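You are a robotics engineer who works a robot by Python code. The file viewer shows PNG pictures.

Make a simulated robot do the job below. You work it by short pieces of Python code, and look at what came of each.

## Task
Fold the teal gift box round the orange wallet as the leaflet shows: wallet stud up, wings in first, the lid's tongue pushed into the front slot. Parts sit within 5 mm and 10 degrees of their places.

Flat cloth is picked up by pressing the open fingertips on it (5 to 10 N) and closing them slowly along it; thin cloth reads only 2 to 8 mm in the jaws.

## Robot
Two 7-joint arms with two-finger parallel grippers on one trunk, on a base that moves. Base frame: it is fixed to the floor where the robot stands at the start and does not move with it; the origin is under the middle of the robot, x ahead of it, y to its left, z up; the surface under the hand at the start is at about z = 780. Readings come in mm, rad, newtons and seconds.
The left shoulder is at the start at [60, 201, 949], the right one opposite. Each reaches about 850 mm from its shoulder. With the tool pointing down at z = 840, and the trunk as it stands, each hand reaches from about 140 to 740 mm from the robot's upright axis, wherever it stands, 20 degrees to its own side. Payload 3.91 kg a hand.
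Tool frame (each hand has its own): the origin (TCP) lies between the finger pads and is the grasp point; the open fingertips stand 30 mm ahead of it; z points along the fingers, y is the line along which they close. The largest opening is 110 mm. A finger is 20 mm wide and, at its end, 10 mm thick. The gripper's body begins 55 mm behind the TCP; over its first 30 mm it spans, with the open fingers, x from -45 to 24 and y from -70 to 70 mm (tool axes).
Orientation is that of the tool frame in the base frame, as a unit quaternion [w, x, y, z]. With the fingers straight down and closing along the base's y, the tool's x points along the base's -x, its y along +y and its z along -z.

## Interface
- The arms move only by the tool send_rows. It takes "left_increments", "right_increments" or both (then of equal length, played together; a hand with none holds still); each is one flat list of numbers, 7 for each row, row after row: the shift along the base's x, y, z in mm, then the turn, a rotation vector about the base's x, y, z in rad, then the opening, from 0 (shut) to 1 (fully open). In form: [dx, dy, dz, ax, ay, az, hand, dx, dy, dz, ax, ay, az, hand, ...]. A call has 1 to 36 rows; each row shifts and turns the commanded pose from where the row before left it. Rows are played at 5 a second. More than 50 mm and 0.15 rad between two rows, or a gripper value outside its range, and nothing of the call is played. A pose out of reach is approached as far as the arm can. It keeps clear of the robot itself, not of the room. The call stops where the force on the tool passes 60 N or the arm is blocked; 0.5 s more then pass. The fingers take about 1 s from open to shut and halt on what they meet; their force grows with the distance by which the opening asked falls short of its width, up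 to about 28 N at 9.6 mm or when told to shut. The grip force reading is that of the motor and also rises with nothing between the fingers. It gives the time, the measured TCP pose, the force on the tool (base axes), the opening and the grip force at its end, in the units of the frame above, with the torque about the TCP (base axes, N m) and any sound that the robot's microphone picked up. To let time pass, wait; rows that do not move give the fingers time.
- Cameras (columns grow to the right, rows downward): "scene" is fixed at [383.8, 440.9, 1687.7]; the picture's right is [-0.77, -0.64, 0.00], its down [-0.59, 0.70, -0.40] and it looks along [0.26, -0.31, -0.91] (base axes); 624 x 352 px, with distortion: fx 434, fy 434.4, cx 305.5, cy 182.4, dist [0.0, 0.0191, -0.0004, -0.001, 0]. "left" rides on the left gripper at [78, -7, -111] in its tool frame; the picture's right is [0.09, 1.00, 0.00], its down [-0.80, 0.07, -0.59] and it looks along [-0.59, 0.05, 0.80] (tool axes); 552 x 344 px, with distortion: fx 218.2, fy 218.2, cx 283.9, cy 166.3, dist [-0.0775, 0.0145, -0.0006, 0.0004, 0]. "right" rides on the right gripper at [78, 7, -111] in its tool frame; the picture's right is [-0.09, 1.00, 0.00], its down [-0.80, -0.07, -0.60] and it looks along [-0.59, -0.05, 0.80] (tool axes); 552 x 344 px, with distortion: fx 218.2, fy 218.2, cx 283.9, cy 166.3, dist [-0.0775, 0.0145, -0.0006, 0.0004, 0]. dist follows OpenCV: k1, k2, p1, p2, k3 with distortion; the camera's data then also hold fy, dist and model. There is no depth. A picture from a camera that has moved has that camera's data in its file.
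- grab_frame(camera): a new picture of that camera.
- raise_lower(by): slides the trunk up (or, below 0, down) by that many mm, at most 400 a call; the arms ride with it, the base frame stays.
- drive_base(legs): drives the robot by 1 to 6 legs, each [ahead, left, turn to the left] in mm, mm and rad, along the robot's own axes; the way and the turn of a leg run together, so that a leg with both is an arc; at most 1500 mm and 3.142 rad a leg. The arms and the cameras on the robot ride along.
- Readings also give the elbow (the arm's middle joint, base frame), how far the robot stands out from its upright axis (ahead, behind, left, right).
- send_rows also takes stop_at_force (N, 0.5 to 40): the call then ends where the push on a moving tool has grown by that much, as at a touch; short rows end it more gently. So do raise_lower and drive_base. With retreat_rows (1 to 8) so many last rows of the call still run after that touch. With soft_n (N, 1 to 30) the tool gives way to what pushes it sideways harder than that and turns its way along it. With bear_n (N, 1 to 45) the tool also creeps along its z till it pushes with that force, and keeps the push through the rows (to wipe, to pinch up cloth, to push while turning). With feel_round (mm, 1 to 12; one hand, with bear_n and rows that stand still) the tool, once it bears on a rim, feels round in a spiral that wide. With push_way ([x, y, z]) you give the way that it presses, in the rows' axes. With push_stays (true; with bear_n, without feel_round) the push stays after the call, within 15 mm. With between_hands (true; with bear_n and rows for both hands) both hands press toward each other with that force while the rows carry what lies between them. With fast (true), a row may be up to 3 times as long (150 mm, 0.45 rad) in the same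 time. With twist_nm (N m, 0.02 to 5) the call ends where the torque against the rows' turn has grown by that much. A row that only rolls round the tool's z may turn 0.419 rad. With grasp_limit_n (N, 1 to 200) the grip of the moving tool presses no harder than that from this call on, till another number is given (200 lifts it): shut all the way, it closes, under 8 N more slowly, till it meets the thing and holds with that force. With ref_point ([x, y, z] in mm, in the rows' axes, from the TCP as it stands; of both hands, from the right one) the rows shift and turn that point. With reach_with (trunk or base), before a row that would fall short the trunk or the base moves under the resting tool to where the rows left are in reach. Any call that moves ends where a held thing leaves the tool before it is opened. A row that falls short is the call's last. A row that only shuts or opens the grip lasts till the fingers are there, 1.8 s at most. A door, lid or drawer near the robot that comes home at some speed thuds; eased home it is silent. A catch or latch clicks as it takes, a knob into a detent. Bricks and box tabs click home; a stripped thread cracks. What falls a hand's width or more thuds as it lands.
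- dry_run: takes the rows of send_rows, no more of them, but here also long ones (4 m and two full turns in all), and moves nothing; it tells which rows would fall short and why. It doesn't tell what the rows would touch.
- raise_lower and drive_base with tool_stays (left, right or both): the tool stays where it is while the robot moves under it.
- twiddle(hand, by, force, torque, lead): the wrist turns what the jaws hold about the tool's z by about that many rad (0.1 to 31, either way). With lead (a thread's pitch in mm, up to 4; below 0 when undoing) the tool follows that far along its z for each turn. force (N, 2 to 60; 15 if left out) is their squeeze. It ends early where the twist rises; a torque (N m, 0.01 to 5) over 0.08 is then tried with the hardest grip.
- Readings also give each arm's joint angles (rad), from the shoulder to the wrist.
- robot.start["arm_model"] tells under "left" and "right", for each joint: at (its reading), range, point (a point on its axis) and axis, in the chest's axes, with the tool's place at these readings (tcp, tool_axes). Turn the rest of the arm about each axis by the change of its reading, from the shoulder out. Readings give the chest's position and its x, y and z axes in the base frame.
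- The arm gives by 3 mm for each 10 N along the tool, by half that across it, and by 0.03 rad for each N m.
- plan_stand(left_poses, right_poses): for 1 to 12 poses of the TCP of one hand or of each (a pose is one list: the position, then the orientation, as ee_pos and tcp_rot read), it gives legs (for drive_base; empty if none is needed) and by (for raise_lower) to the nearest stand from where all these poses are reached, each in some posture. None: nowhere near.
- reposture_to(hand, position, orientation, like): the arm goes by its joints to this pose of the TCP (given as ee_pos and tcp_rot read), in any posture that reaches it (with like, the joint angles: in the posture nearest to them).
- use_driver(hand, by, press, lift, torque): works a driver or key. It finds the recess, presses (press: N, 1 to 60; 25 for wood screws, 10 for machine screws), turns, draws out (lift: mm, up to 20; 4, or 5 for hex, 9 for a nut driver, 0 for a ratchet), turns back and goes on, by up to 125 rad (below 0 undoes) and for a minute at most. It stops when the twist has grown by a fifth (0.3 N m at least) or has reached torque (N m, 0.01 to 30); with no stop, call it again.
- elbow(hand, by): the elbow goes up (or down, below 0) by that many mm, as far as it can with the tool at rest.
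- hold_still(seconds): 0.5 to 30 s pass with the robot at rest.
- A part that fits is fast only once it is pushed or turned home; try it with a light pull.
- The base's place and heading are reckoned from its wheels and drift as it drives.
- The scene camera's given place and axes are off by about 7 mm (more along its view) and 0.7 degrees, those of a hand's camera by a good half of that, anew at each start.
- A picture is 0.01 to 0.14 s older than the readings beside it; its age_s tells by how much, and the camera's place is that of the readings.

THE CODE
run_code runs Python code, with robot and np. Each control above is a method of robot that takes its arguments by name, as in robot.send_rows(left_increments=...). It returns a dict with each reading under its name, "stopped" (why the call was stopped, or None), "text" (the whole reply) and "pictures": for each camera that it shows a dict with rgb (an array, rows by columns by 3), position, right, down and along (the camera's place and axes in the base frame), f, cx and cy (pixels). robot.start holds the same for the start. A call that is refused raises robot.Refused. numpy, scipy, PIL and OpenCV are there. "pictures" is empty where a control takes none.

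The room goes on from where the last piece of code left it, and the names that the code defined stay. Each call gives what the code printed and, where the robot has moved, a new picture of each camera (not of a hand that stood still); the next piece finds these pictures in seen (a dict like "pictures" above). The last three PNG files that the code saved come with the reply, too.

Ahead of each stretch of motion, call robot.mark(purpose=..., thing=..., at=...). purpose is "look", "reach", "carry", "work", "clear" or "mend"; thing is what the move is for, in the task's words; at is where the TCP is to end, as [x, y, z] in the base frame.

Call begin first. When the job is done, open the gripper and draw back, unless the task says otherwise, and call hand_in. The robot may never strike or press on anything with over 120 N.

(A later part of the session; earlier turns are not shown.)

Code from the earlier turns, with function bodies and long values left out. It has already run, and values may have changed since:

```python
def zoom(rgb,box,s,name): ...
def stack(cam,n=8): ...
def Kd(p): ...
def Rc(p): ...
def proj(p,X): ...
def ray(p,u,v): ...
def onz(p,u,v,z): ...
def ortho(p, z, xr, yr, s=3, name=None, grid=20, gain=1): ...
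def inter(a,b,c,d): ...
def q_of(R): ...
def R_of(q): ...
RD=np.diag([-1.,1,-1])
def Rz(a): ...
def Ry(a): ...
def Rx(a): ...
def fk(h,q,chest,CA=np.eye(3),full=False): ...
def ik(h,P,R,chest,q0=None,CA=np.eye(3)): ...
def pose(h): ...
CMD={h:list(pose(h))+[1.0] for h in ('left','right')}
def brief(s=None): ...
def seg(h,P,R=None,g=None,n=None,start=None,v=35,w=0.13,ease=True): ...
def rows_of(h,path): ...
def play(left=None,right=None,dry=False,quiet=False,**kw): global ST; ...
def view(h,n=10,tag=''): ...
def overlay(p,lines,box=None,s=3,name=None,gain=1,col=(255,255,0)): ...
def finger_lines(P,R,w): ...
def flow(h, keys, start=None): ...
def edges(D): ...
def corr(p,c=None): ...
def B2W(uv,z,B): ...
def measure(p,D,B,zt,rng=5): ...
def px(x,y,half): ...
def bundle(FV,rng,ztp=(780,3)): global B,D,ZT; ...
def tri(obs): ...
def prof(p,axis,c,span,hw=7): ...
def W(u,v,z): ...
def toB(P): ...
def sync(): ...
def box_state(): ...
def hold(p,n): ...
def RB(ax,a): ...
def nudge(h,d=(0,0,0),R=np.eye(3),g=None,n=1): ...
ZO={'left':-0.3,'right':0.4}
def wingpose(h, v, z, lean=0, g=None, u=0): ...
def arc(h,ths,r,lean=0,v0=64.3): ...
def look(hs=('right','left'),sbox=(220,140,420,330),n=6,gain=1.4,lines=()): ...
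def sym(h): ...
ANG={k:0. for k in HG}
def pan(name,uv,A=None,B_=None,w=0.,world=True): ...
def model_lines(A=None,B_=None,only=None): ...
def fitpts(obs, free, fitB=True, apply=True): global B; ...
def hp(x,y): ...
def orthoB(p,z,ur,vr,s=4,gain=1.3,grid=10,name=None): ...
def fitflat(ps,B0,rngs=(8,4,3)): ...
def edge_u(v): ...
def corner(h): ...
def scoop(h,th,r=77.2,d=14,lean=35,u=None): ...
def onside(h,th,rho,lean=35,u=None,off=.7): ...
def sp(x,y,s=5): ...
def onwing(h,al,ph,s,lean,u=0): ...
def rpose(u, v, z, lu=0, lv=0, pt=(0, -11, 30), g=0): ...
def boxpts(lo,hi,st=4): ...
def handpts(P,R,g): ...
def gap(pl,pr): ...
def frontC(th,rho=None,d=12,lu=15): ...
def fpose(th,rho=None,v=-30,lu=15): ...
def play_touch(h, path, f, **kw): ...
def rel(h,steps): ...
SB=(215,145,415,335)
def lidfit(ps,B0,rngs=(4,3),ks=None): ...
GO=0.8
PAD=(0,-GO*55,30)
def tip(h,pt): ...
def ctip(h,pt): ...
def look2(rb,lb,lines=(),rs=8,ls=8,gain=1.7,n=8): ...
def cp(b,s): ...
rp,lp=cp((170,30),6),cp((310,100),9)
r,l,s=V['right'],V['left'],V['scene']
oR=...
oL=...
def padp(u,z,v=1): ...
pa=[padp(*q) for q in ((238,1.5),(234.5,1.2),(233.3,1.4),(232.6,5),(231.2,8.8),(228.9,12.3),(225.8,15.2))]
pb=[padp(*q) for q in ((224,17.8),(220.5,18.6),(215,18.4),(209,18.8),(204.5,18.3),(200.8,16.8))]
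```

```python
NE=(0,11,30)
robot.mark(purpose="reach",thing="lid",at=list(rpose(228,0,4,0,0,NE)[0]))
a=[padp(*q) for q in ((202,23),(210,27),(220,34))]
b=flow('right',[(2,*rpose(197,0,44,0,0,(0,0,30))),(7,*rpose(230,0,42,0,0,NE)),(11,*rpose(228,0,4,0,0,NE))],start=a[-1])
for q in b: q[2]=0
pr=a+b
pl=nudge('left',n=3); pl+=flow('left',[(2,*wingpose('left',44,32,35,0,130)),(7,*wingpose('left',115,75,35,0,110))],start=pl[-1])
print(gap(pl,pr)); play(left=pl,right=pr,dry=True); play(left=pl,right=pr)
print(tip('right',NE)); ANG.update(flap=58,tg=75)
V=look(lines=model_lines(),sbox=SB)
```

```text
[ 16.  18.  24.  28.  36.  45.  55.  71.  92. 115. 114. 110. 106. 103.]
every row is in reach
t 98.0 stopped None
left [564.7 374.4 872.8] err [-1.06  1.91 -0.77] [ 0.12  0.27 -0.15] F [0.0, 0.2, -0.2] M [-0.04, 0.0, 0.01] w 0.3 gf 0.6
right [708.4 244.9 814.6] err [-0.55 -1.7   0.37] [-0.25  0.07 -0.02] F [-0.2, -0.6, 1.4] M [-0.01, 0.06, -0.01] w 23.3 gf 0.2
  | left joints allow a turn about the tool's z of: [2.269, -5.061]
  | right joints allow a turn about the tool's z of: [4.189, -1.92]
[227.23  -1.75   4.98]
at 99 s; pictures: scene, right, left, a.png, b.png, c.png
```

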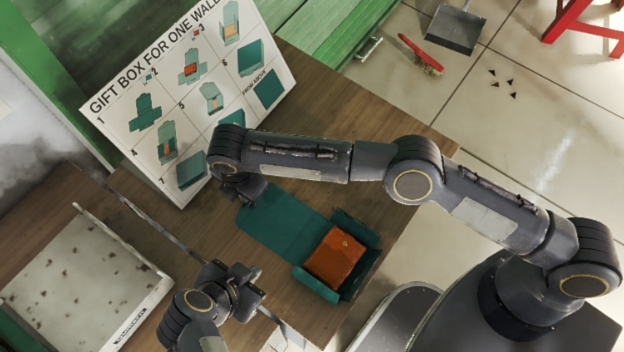

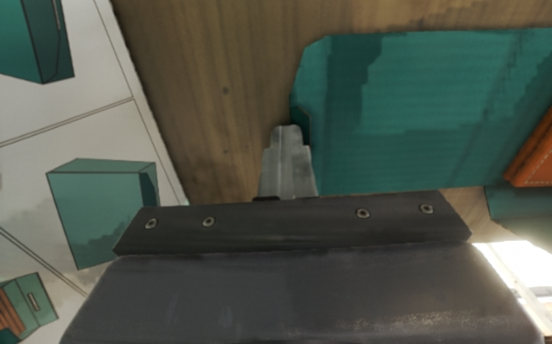

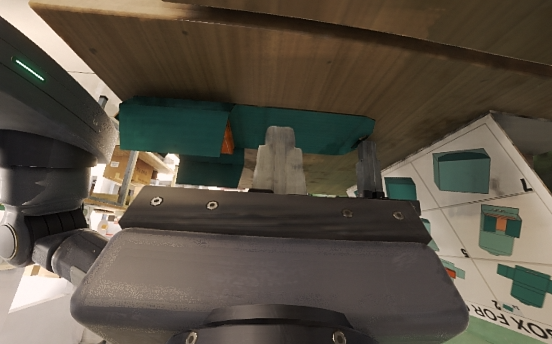

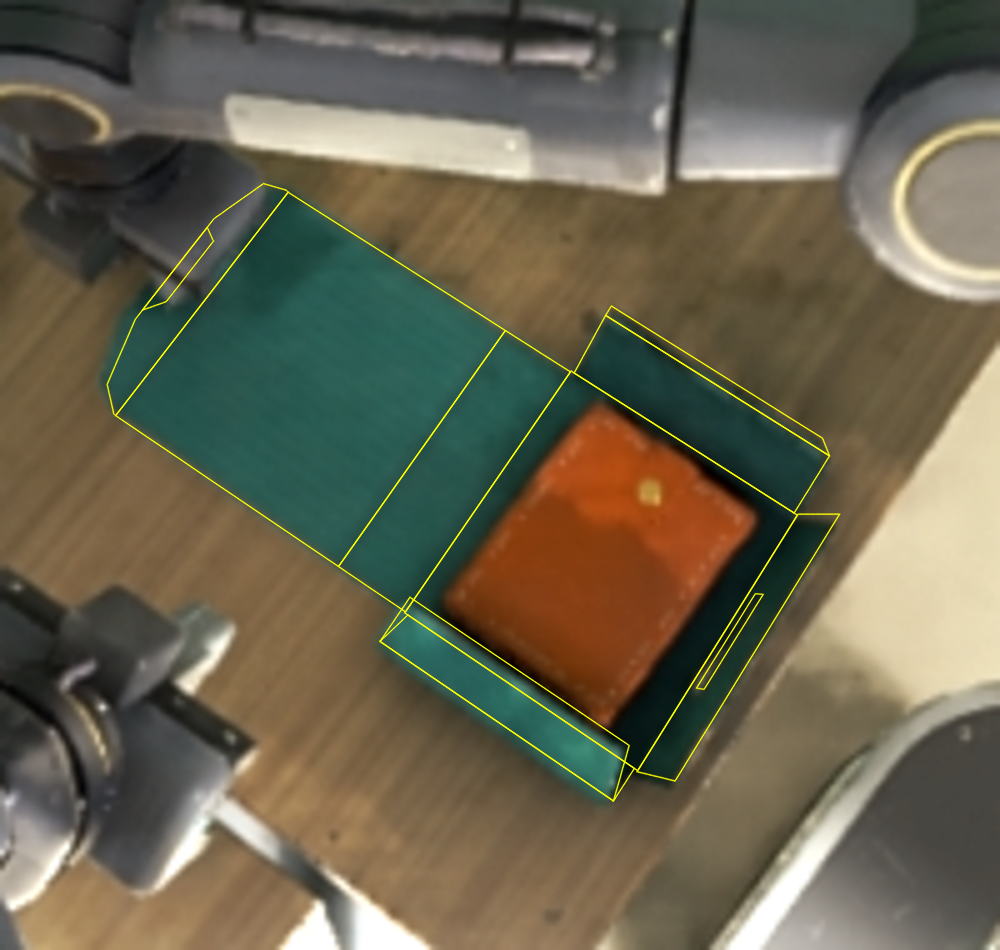

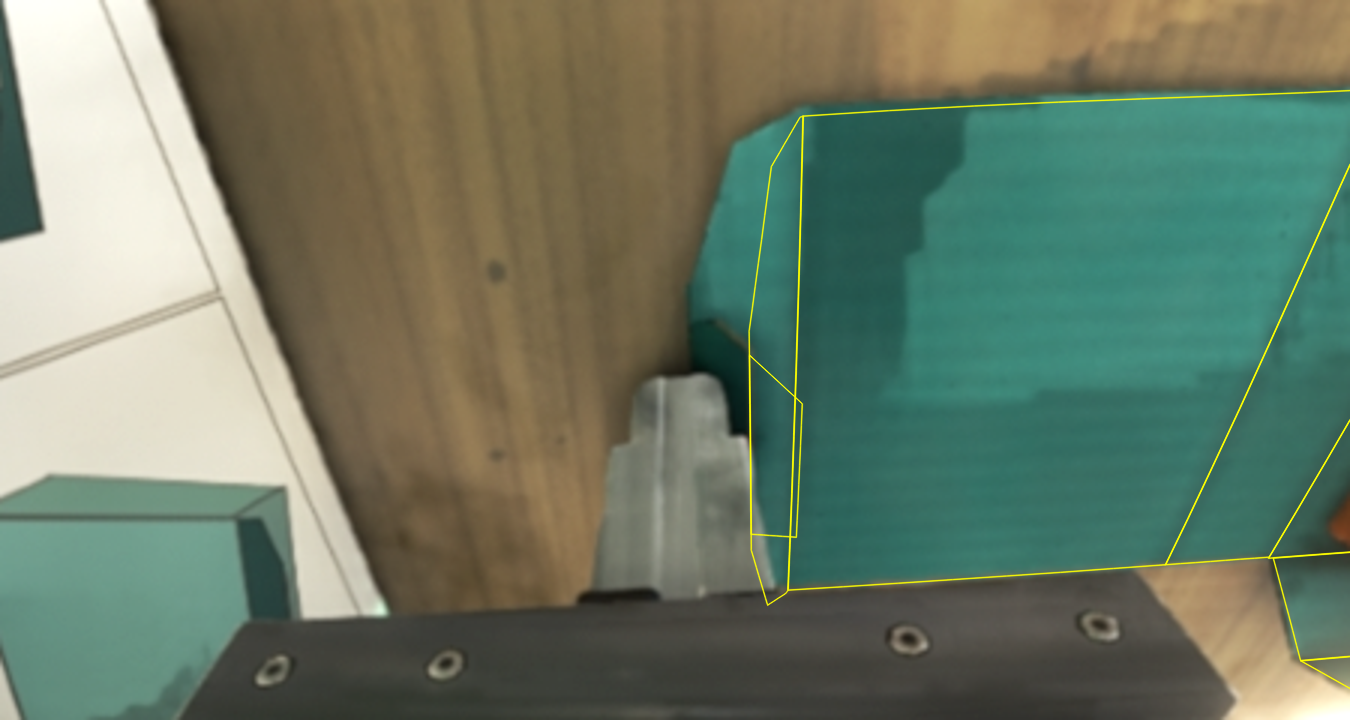

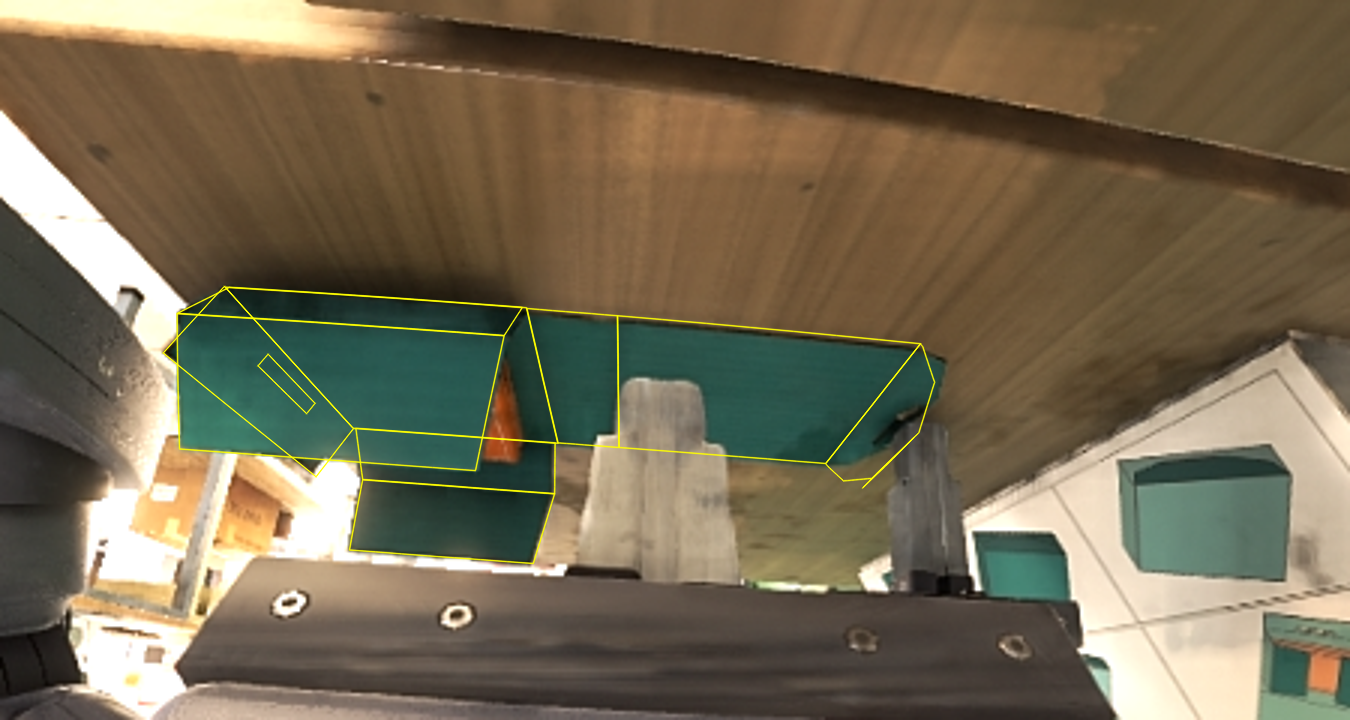

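```python
robot.mark(purpose="mend",thing="lid's flap",at=list(rpose(238,1,14,0,0,NE)[0]))
play(right=flow('right',[(2,*rpose(231,1,16,0,0,NE)),(4,*rpose(239,1.5,16,0,0,NE))]),grasp_limit_n=200)
print(tip('right',NE)); ANG.update(flap=40,tg=75)
V=look2((240,20,400,205),(310,100,410,190),model_lines(only=('flap','tg')),6,11)
```

```text
t 101.0 stopped None
left [564.7 374.4 872.8] err [-1.06  1.91 -0.77] [ 0.12  0.27 -0.15] F [-0.3, 0.9, -0.2] M [-0.02, 0.05, 0.0] w 0.3 gf 0.5
right [718.1 247.7 824.8] err [-1.63 -1.56 -1.43] [-0.49  0.14  0.22] F [-0.5, -0.2, -0.3] M [0.0, -0.02, 0.02] w 0.0 gf 21.7
  | right joints allow a turn about the tool's z of: [4.189, -1.745]
[237.12  -0.17  15.2 ]
at 101 s; pictures: scene, right, a.png, b.png, c.png
```

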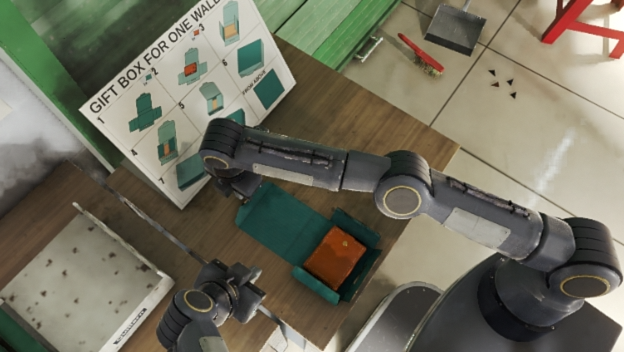

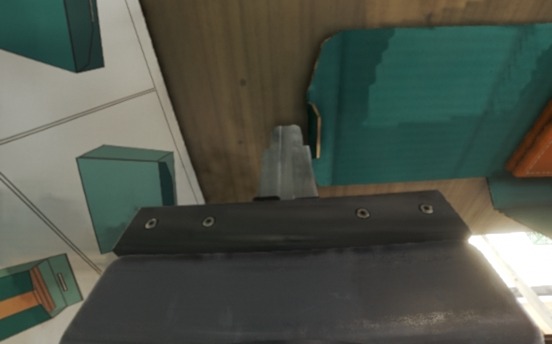

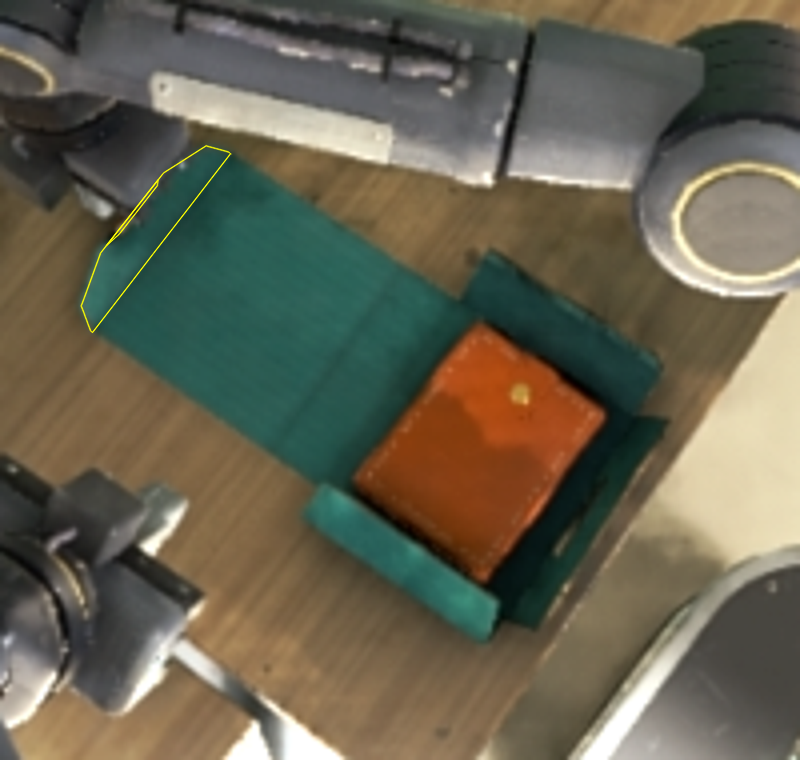

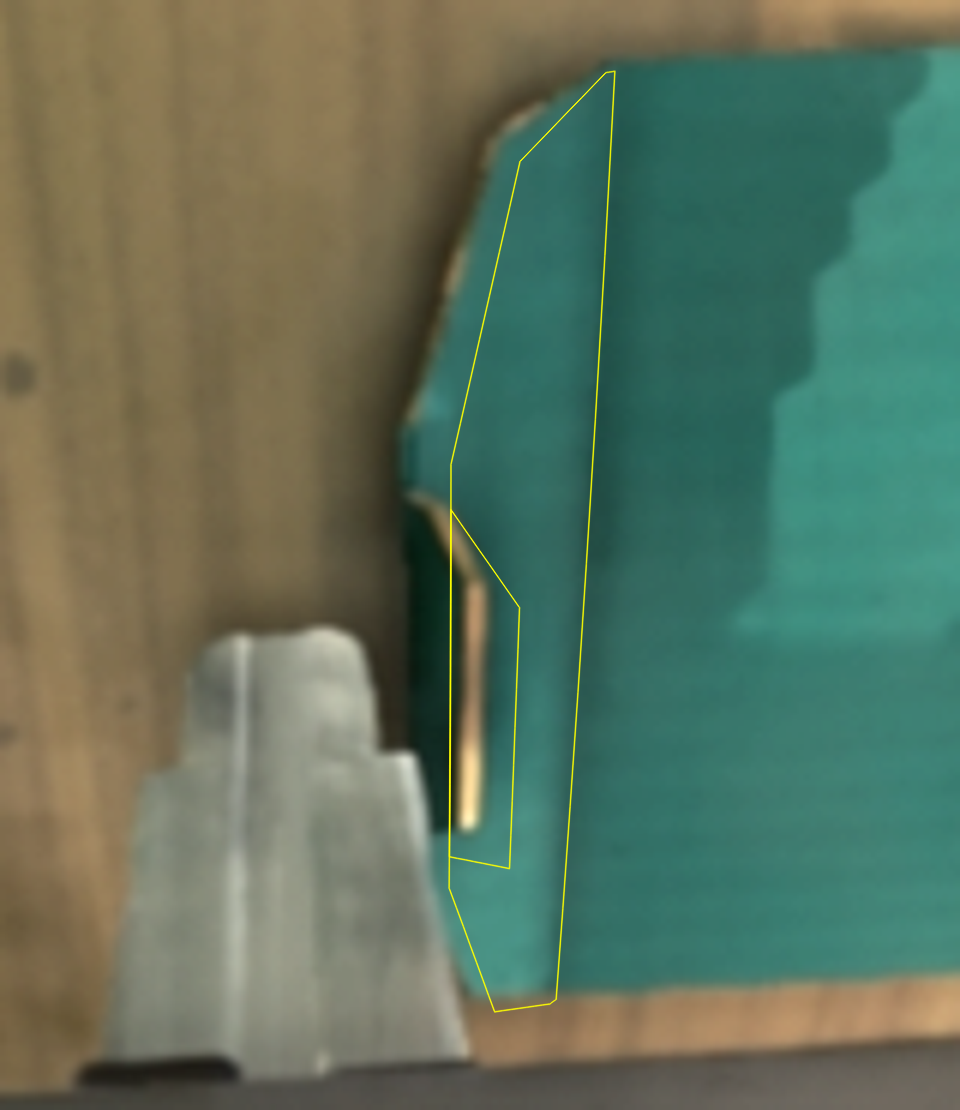

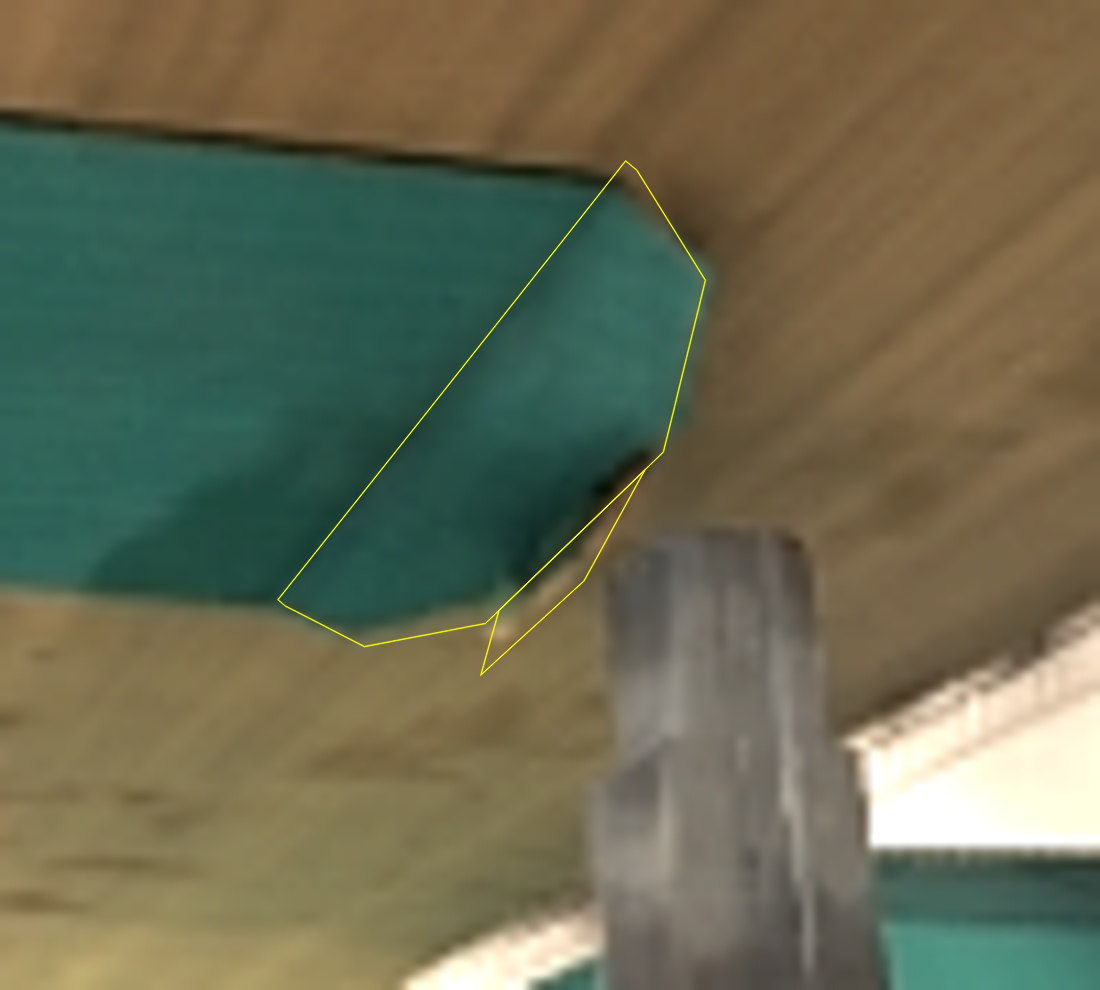

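```python
B=np.array([471.9,221.0,6.0])
pl=flow('left',[(4,*wingpose('left',42,28,35,0,140)),(7,*wingpose('left',32,10.5,35,0,140))])
def nep(u,z,lu=0): return rpose(u+.3,1.5,z+.3,lu,0,NE)
pr=seg('right',*nep(235.5,2.8),n=7)
play(left=pl,right=pr)
uh=209.3
pr=[nep(uh+.7+24.8*np.cos(t),24.8*np.sin(t)-7.4) for t in np.radians([24,34,46,60,75,90])]+[nep(uh-3.2,16.6),nep(uh-6.5,16.2),nep(uh-9.2,15.8)]
print(gap([CMD['left']],pr))
play(right=pr); print(tip('right',NE)); ANG.update(flap=117,tg=85)
V=look2((220,20,380,205),(290,90,430,200),model_lines(only=('flap','tg')),6,9)
```

```text
t 102.7 stopped None
left [604.1 295.5 812. ] err [-1.03  2.78  2.93] [0.07 0.21 0.05] F [-0.1, 2.1, 6.4] M [0.01, 0.0, -0.01] w 0.3 gf 0.2
right [715.6 247.9 813. ] err [-1.59 -0.39 -0.33] [-0.49  0.14  0.32] F [-0.1, -0.1, -0.5] M [-0.05, -0.04, -0.03] w 0.0 gf 21.4
  | left joints allow a turn about the tool's z of: [2.269, -5.236]
  | right joints allow a turn about the tool's z of: [4.189, -1.745]
[26. 26. 25. 26. 27. 27. 27. 27. 26.]
t 104.8 stopped None
left [604.1 295.4 811.9] err [-1.03  2.68  2.83] [0.07 0.21 0.05] F [-0.1, 2.7, 6.1] M [0.0, 0.04, -0.01] w 0.3 gf 0.2
right [680.8 244.1 825.2] err [-1.19 -0.49 -1.13] [-0.41  0.06  0.16] F [3.1, 1.2, -0.9] M [0.04, -0.07, -0.04] w 0.0 gf 22.1
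  | right joints allow a turn about the tool's z of: [4.363, -2.094]
[199.12   0.9   15.59]
at 105 s; pictures: scene, right, left, a.png, b.png, c.png
```

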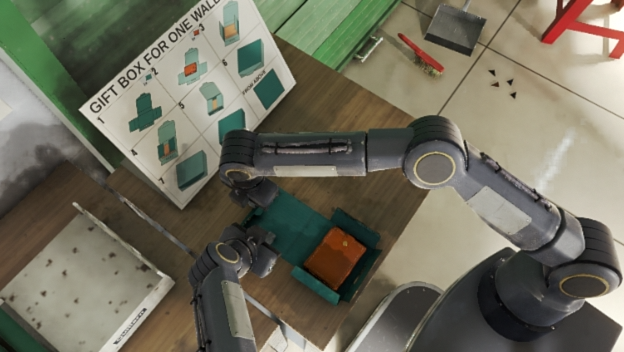

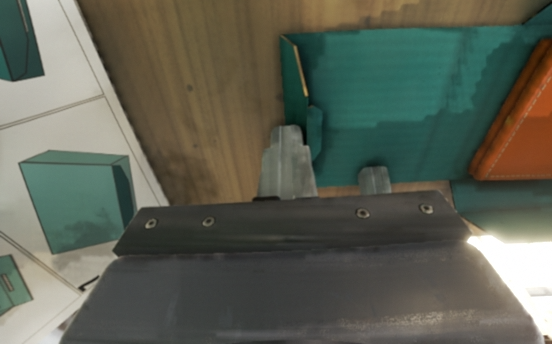

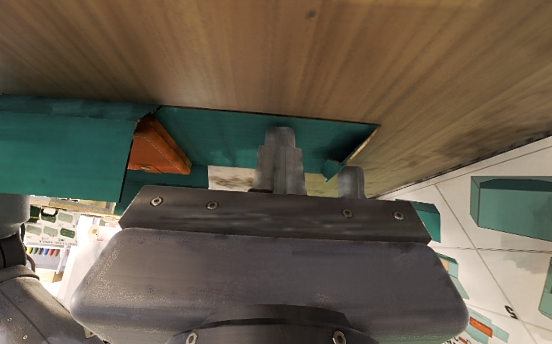

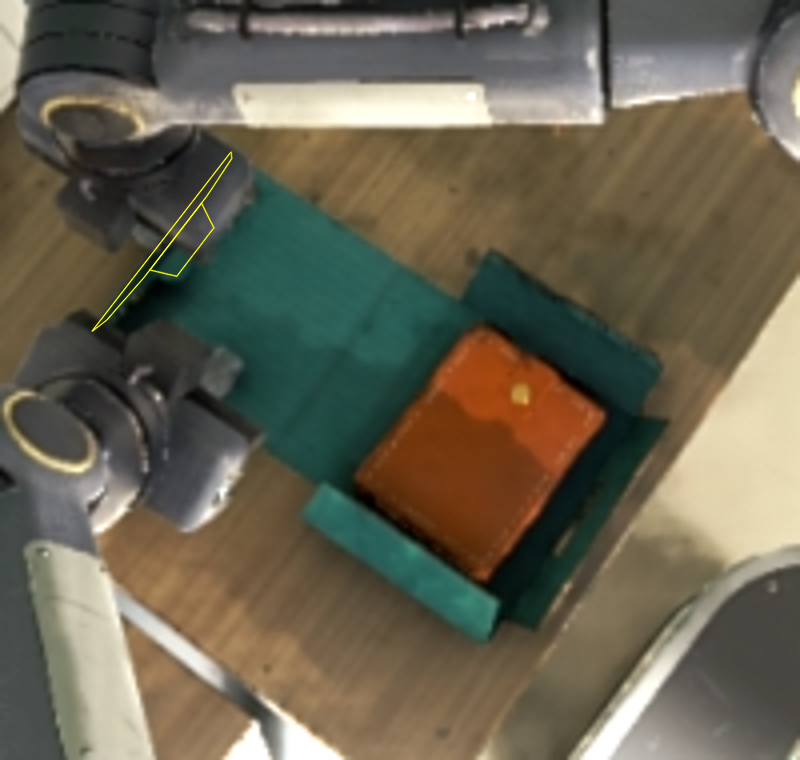

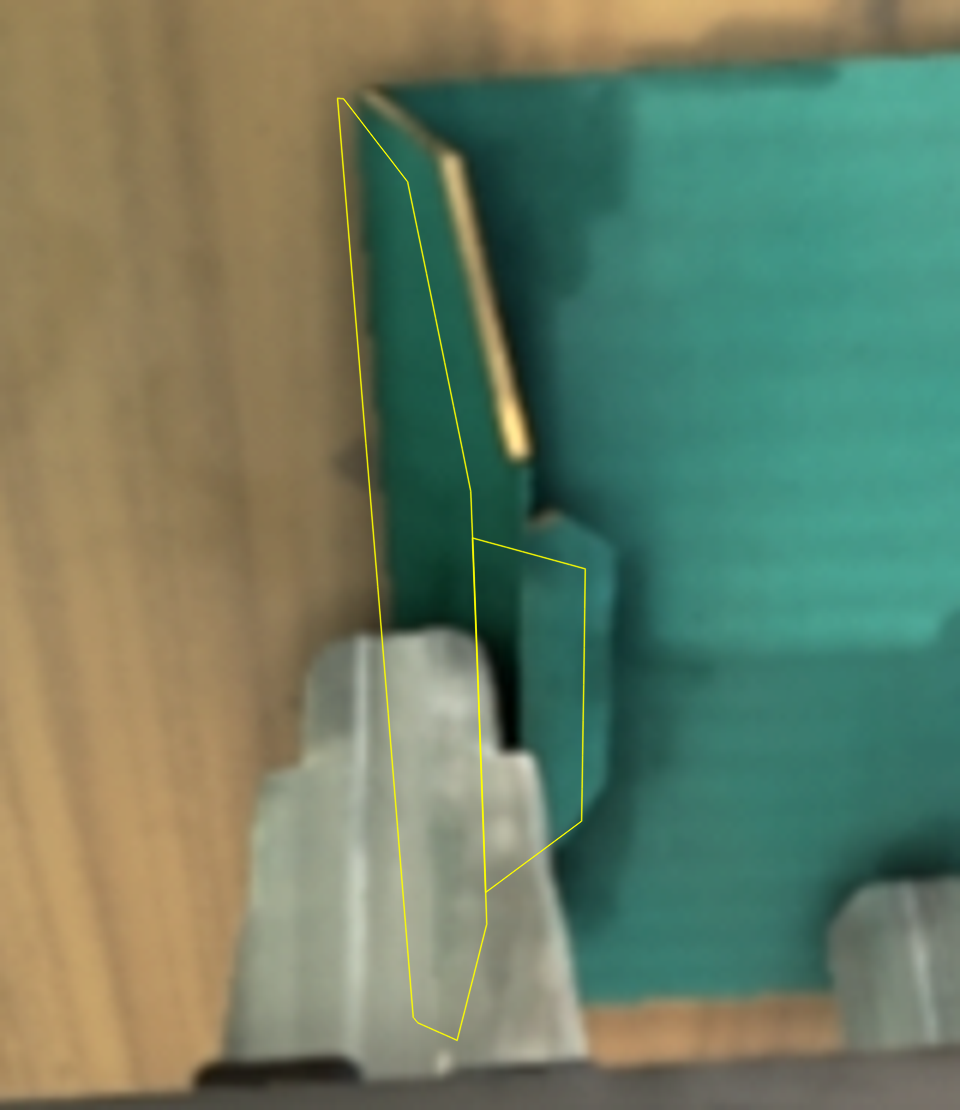

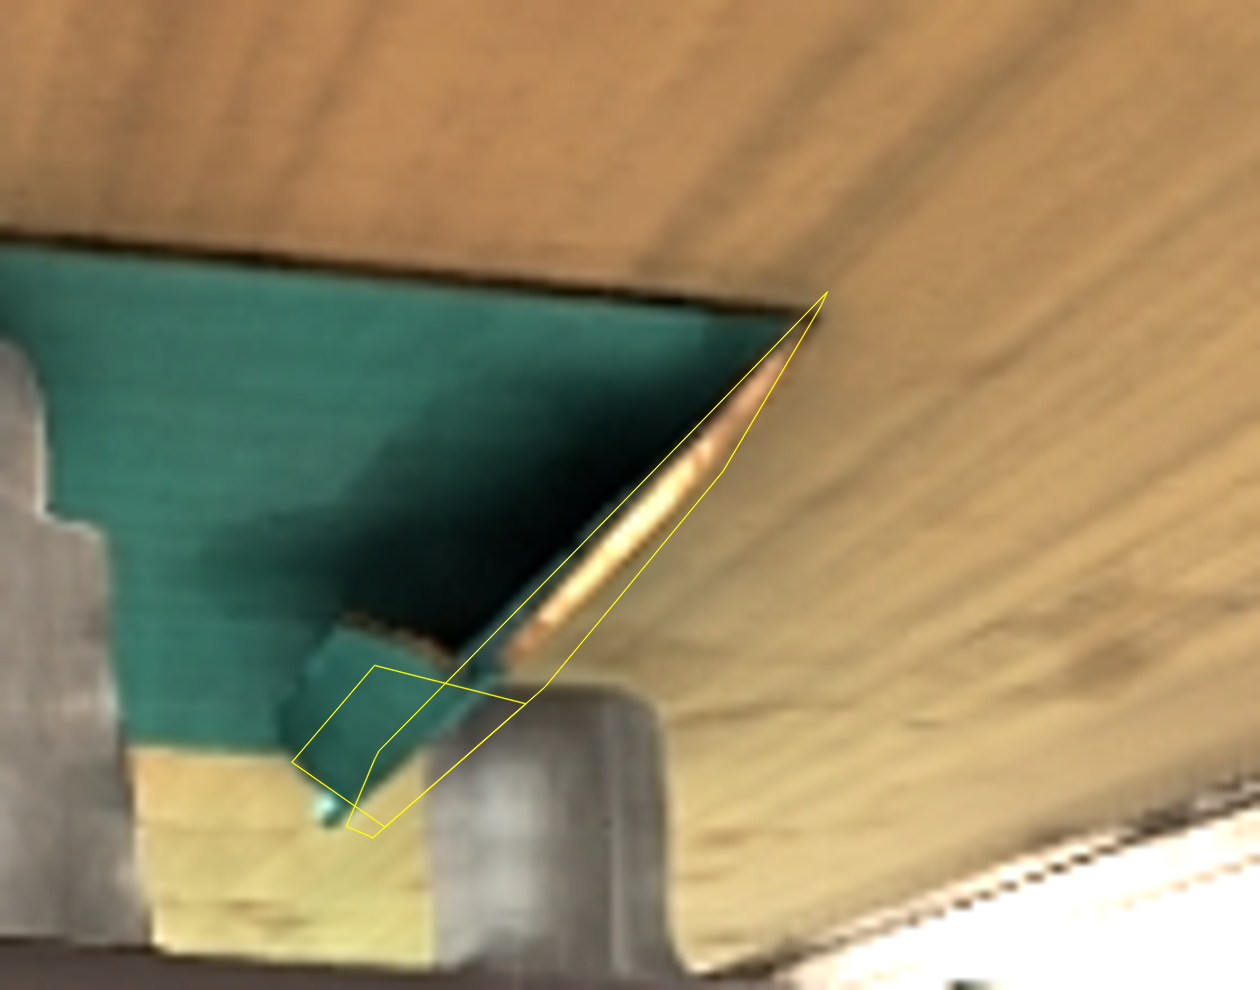

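```python
robot.mark(purpose="reach",thing="lid",at=list(nep(222,4)[0]))
pr=[nep(*q) for q in ((204,17),(211,17),(218,14.5),(223,11),(223,6),(222.5,3.5))]
pl=nudge('left',n=3); pl+=flow('left',[(2,*wingpose('left',42,32,35,0,138)),(6,*wingpose('left',108,80,33,0,95))],start=pl[-1])
play(left=pl,right=pr); print(tip('right',NE)); ANG.update(flap=65,tg=85)
V=look2((240,20,400,205),(320,100,420,190),model_lines(only=('flap','tg','wl','wr','fr')),6,11)
lidfit([V['scene']],B,ks=[7,18])
orthoB(V['scene'],17.5,(-75,75),(-90,90),5,1.5,10,'a.png')
```

```text
t 107.2 stopped None
left [550.3 364.2 880. ] err [-2.21  1.27  0.55] [ 0.09 -0.05  0.1 ] F [-0.1, -0.2, 0.0] M [-0.01, 0.03, 0.0] w 0.3 gf 0.3
right [700.9 246.2 814.6] err [-3.36 -0.73  0.57] [-0.26  0.23  0.32] F [-0.4, 0.0, -1.2] M [-0.04, 0.04, 0.02] w 0.0 gf 22.1
  | left joints allow a turn about the tool's z of: [2.269, -5.236]
  | right joints allow a turn about the tool's z of: [4.189, -1.92]
[219.25   0.94   5.02]
Traceback (most recent call last):
  File "code67", line 7, in <module>
    lidfit([V['scene']],B,ks=[7,18])
    ~~~~~~^^^^^^^^^^^^^^^^^^^^^^^^^^
  File "code52", line 15, in lidfit
    s=least_squares(f,Bn,loss='soft_l1',f_scale=.4); Bn=s.x
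  File "code52", line 14, in f
    return np.concatenate(r)
           ~~~~~~~~~~~~~~^^^
ValueError: need at least one array to concatenate
at 107 s; pictures: scene, right, left, a.png, b.png, c.png
```

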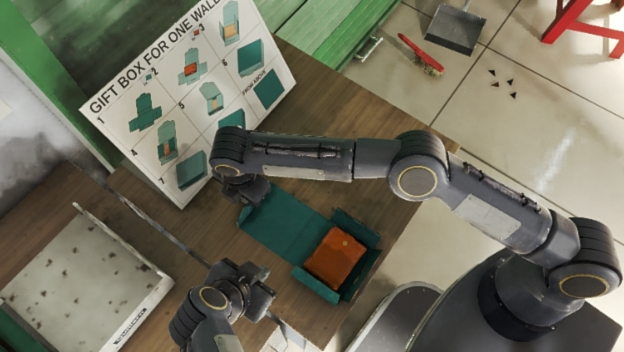

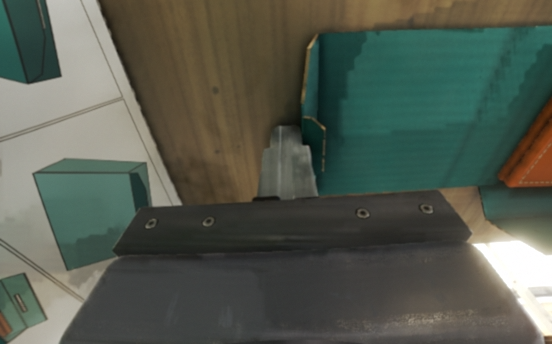

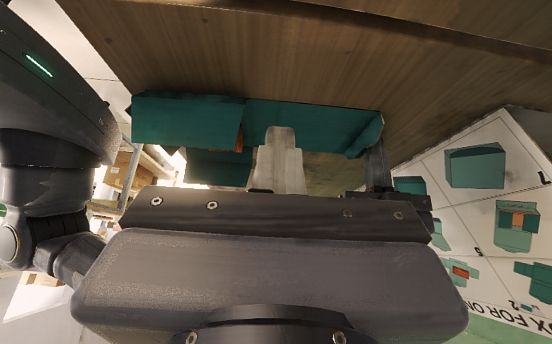

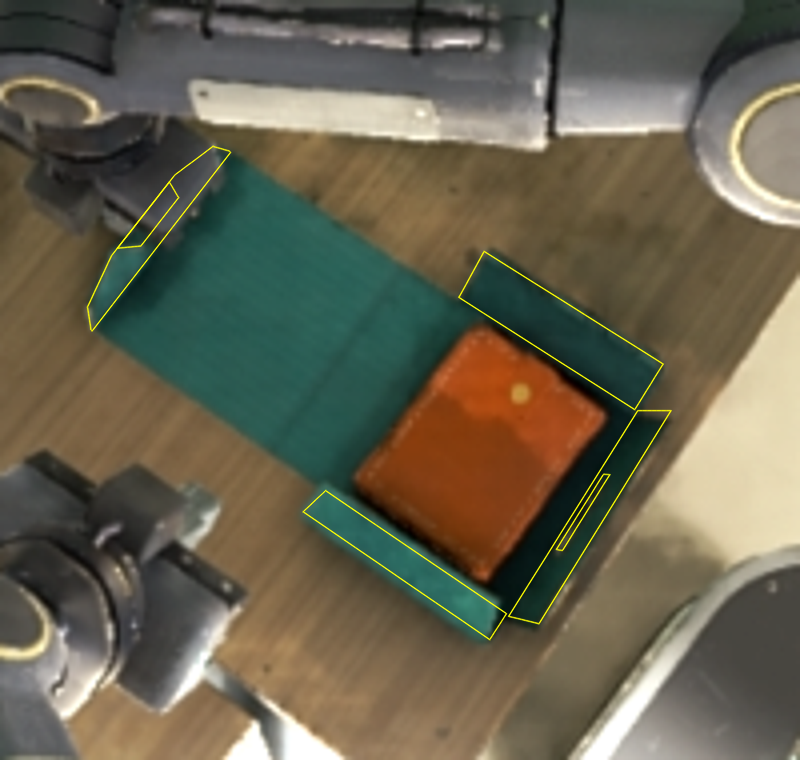

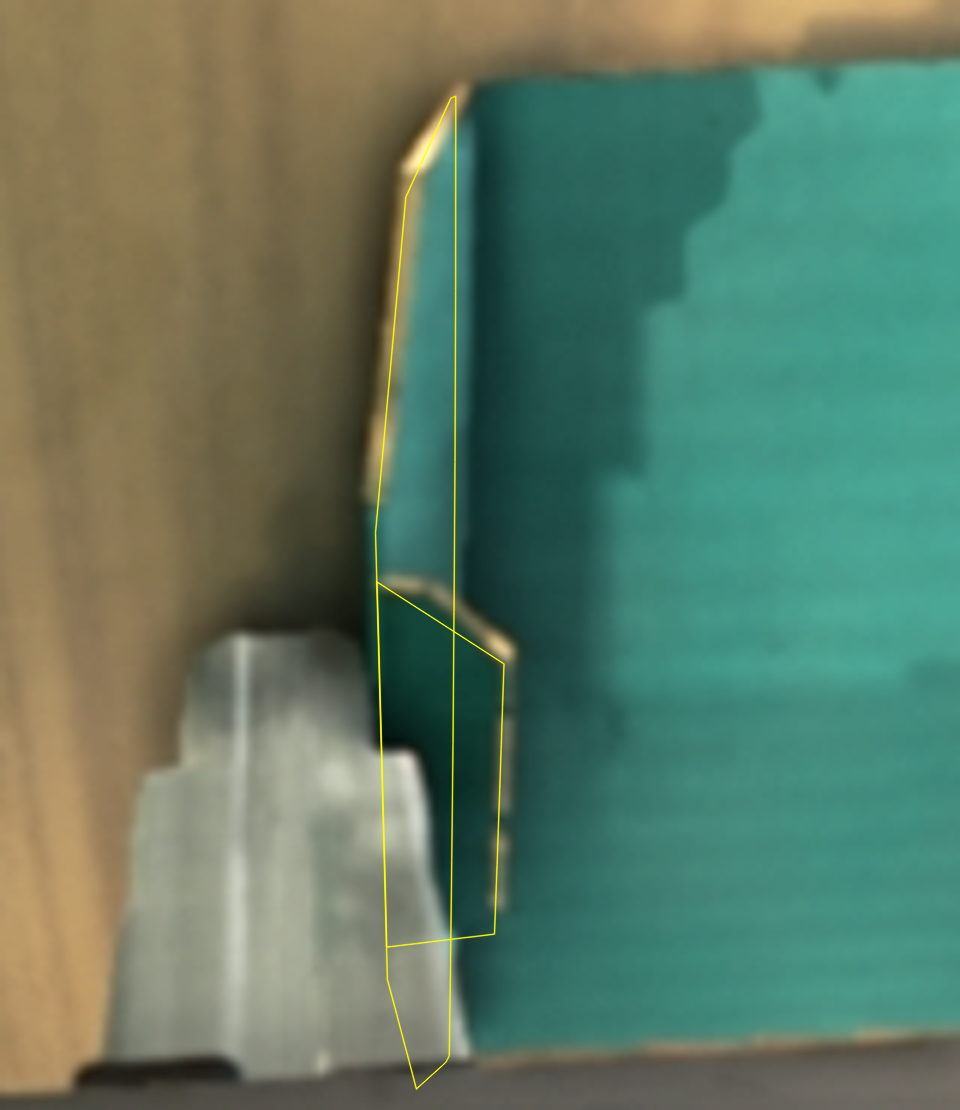

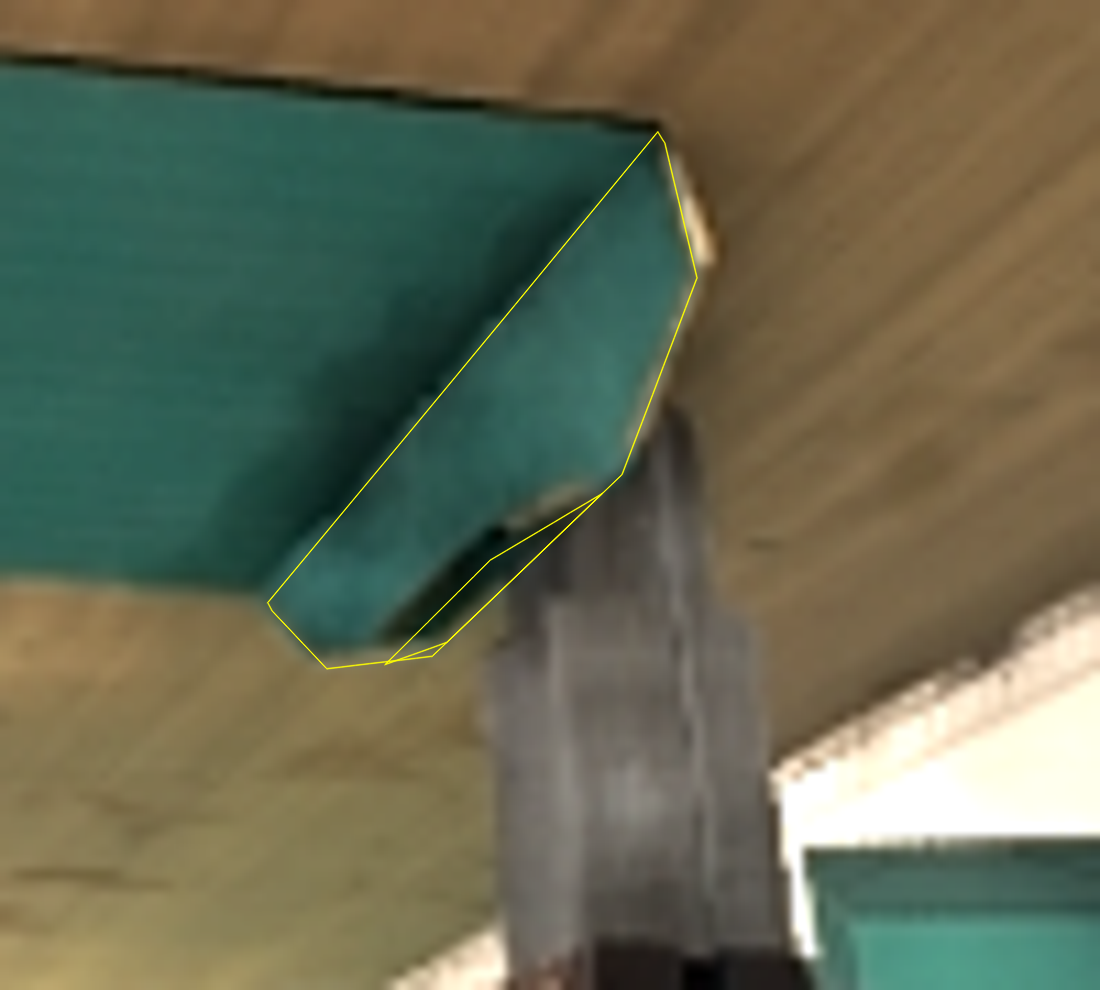

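```python
def uv2(a): return np.array([np.cos(np.radians(a)),np.sin(np.radians(a))])
def chain(al,be,ps=61):
    J=np.array([57.3,.6])+34.2*uv2(al); H=J+118*uv2(al+be); return J,H,H+24.8*uv2(al+be+ps)
def liftE(al,be):
    J,H,K=chain(al,be); a=al+be+61
    if a<=90: return np.array([K[0]+.7,K[1]-18.5])
    return H+10.5*uv2(a)+5.7*uv2(a-90)-5
robot.mark(purpose="work",thing="lid",at=list(nep(*liftE(25,17))[0]))
seq=[(0,0),(2.5,1.5),(6,4),(11,8),(16,11),(21,14),(25,17)]
for q in seq: print(liftE(*q))
pr=[nep(*(liftE(*q)+[-1.6,0])) for q in seq]
RF=RB('v',-45)@Rz(B[2])@RD
def lpose(u,v,z,lean=45,roll=0,g=1,pt=(10,0,30)):
    R=RB('u',roll)@RB('v',-lean)@Rz(B[2])@RD
    return [W(u,v,z+ZO['left'])-R@np.array(pt,float),R,g]
PL=seg('left',*lpose(-75,40,105,45,0,1),n=16)
for i,q in enumerate(PL):
    q[2]=1; q[0]=q[0]+np.sin(np.pi*(i+1)/16)*np.array([-5,35,25])
print([round(toB(handpts(*q)[handpts(*q)[:,2].argmin()])[2]) for q in PL]); print(gap(PL[:7],pr))
play(left=PL,dry=True)
play(left=PL[:7],right=pr,grasp_limit_n=200); print(tip('right',NE)); ANG.update(bk=25,lid=17,flap=61,tg=87)
V=look(lines=model_lines(only=('bk','lid','flap','tg','fr')),sbox=SB)
```

```text
[222.22   3.79]
[220.36  14.3 ]
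[216.29  29.61]
[207.45  51.47]
[196.88  69.88]
[185.46  86.58]
[174.18 100.52]
[76, 82, 88, 94, 99, 103, 106, 109, 111, 112, 112, 112, 111, 109, 107, 105]
[ 90.  99. 107. 116. 124. 131. 138.]
every row is in reach
t 109.7 stopped None
left [472.6 348.9 918.2] err [ 0.88  0.41 -0.45] [ 0.05 -0.19 -0.2 ] F [-0.7, -0.4, -0.9] M [0.02, 0.0, 0.01] w 109.3 gf 0.0
right [652.6 242.  910.6] err [-2.01  0.29 -0.46] [-0.26  0.23  0.32] F [0.8, -0.6, -1.0] M [0.01, -0.01, 0.0] w 0.0 gf 22.6
  | left joints allow a turn about the tool's z of: [1.92, -4.014]
  | right joints allow a turn about the tool's z of: [4.363, -2.094]
[170.77   1.81 101.02]
at 110 s; pictures: scene, right, left, a.png, b.png, c.png
```

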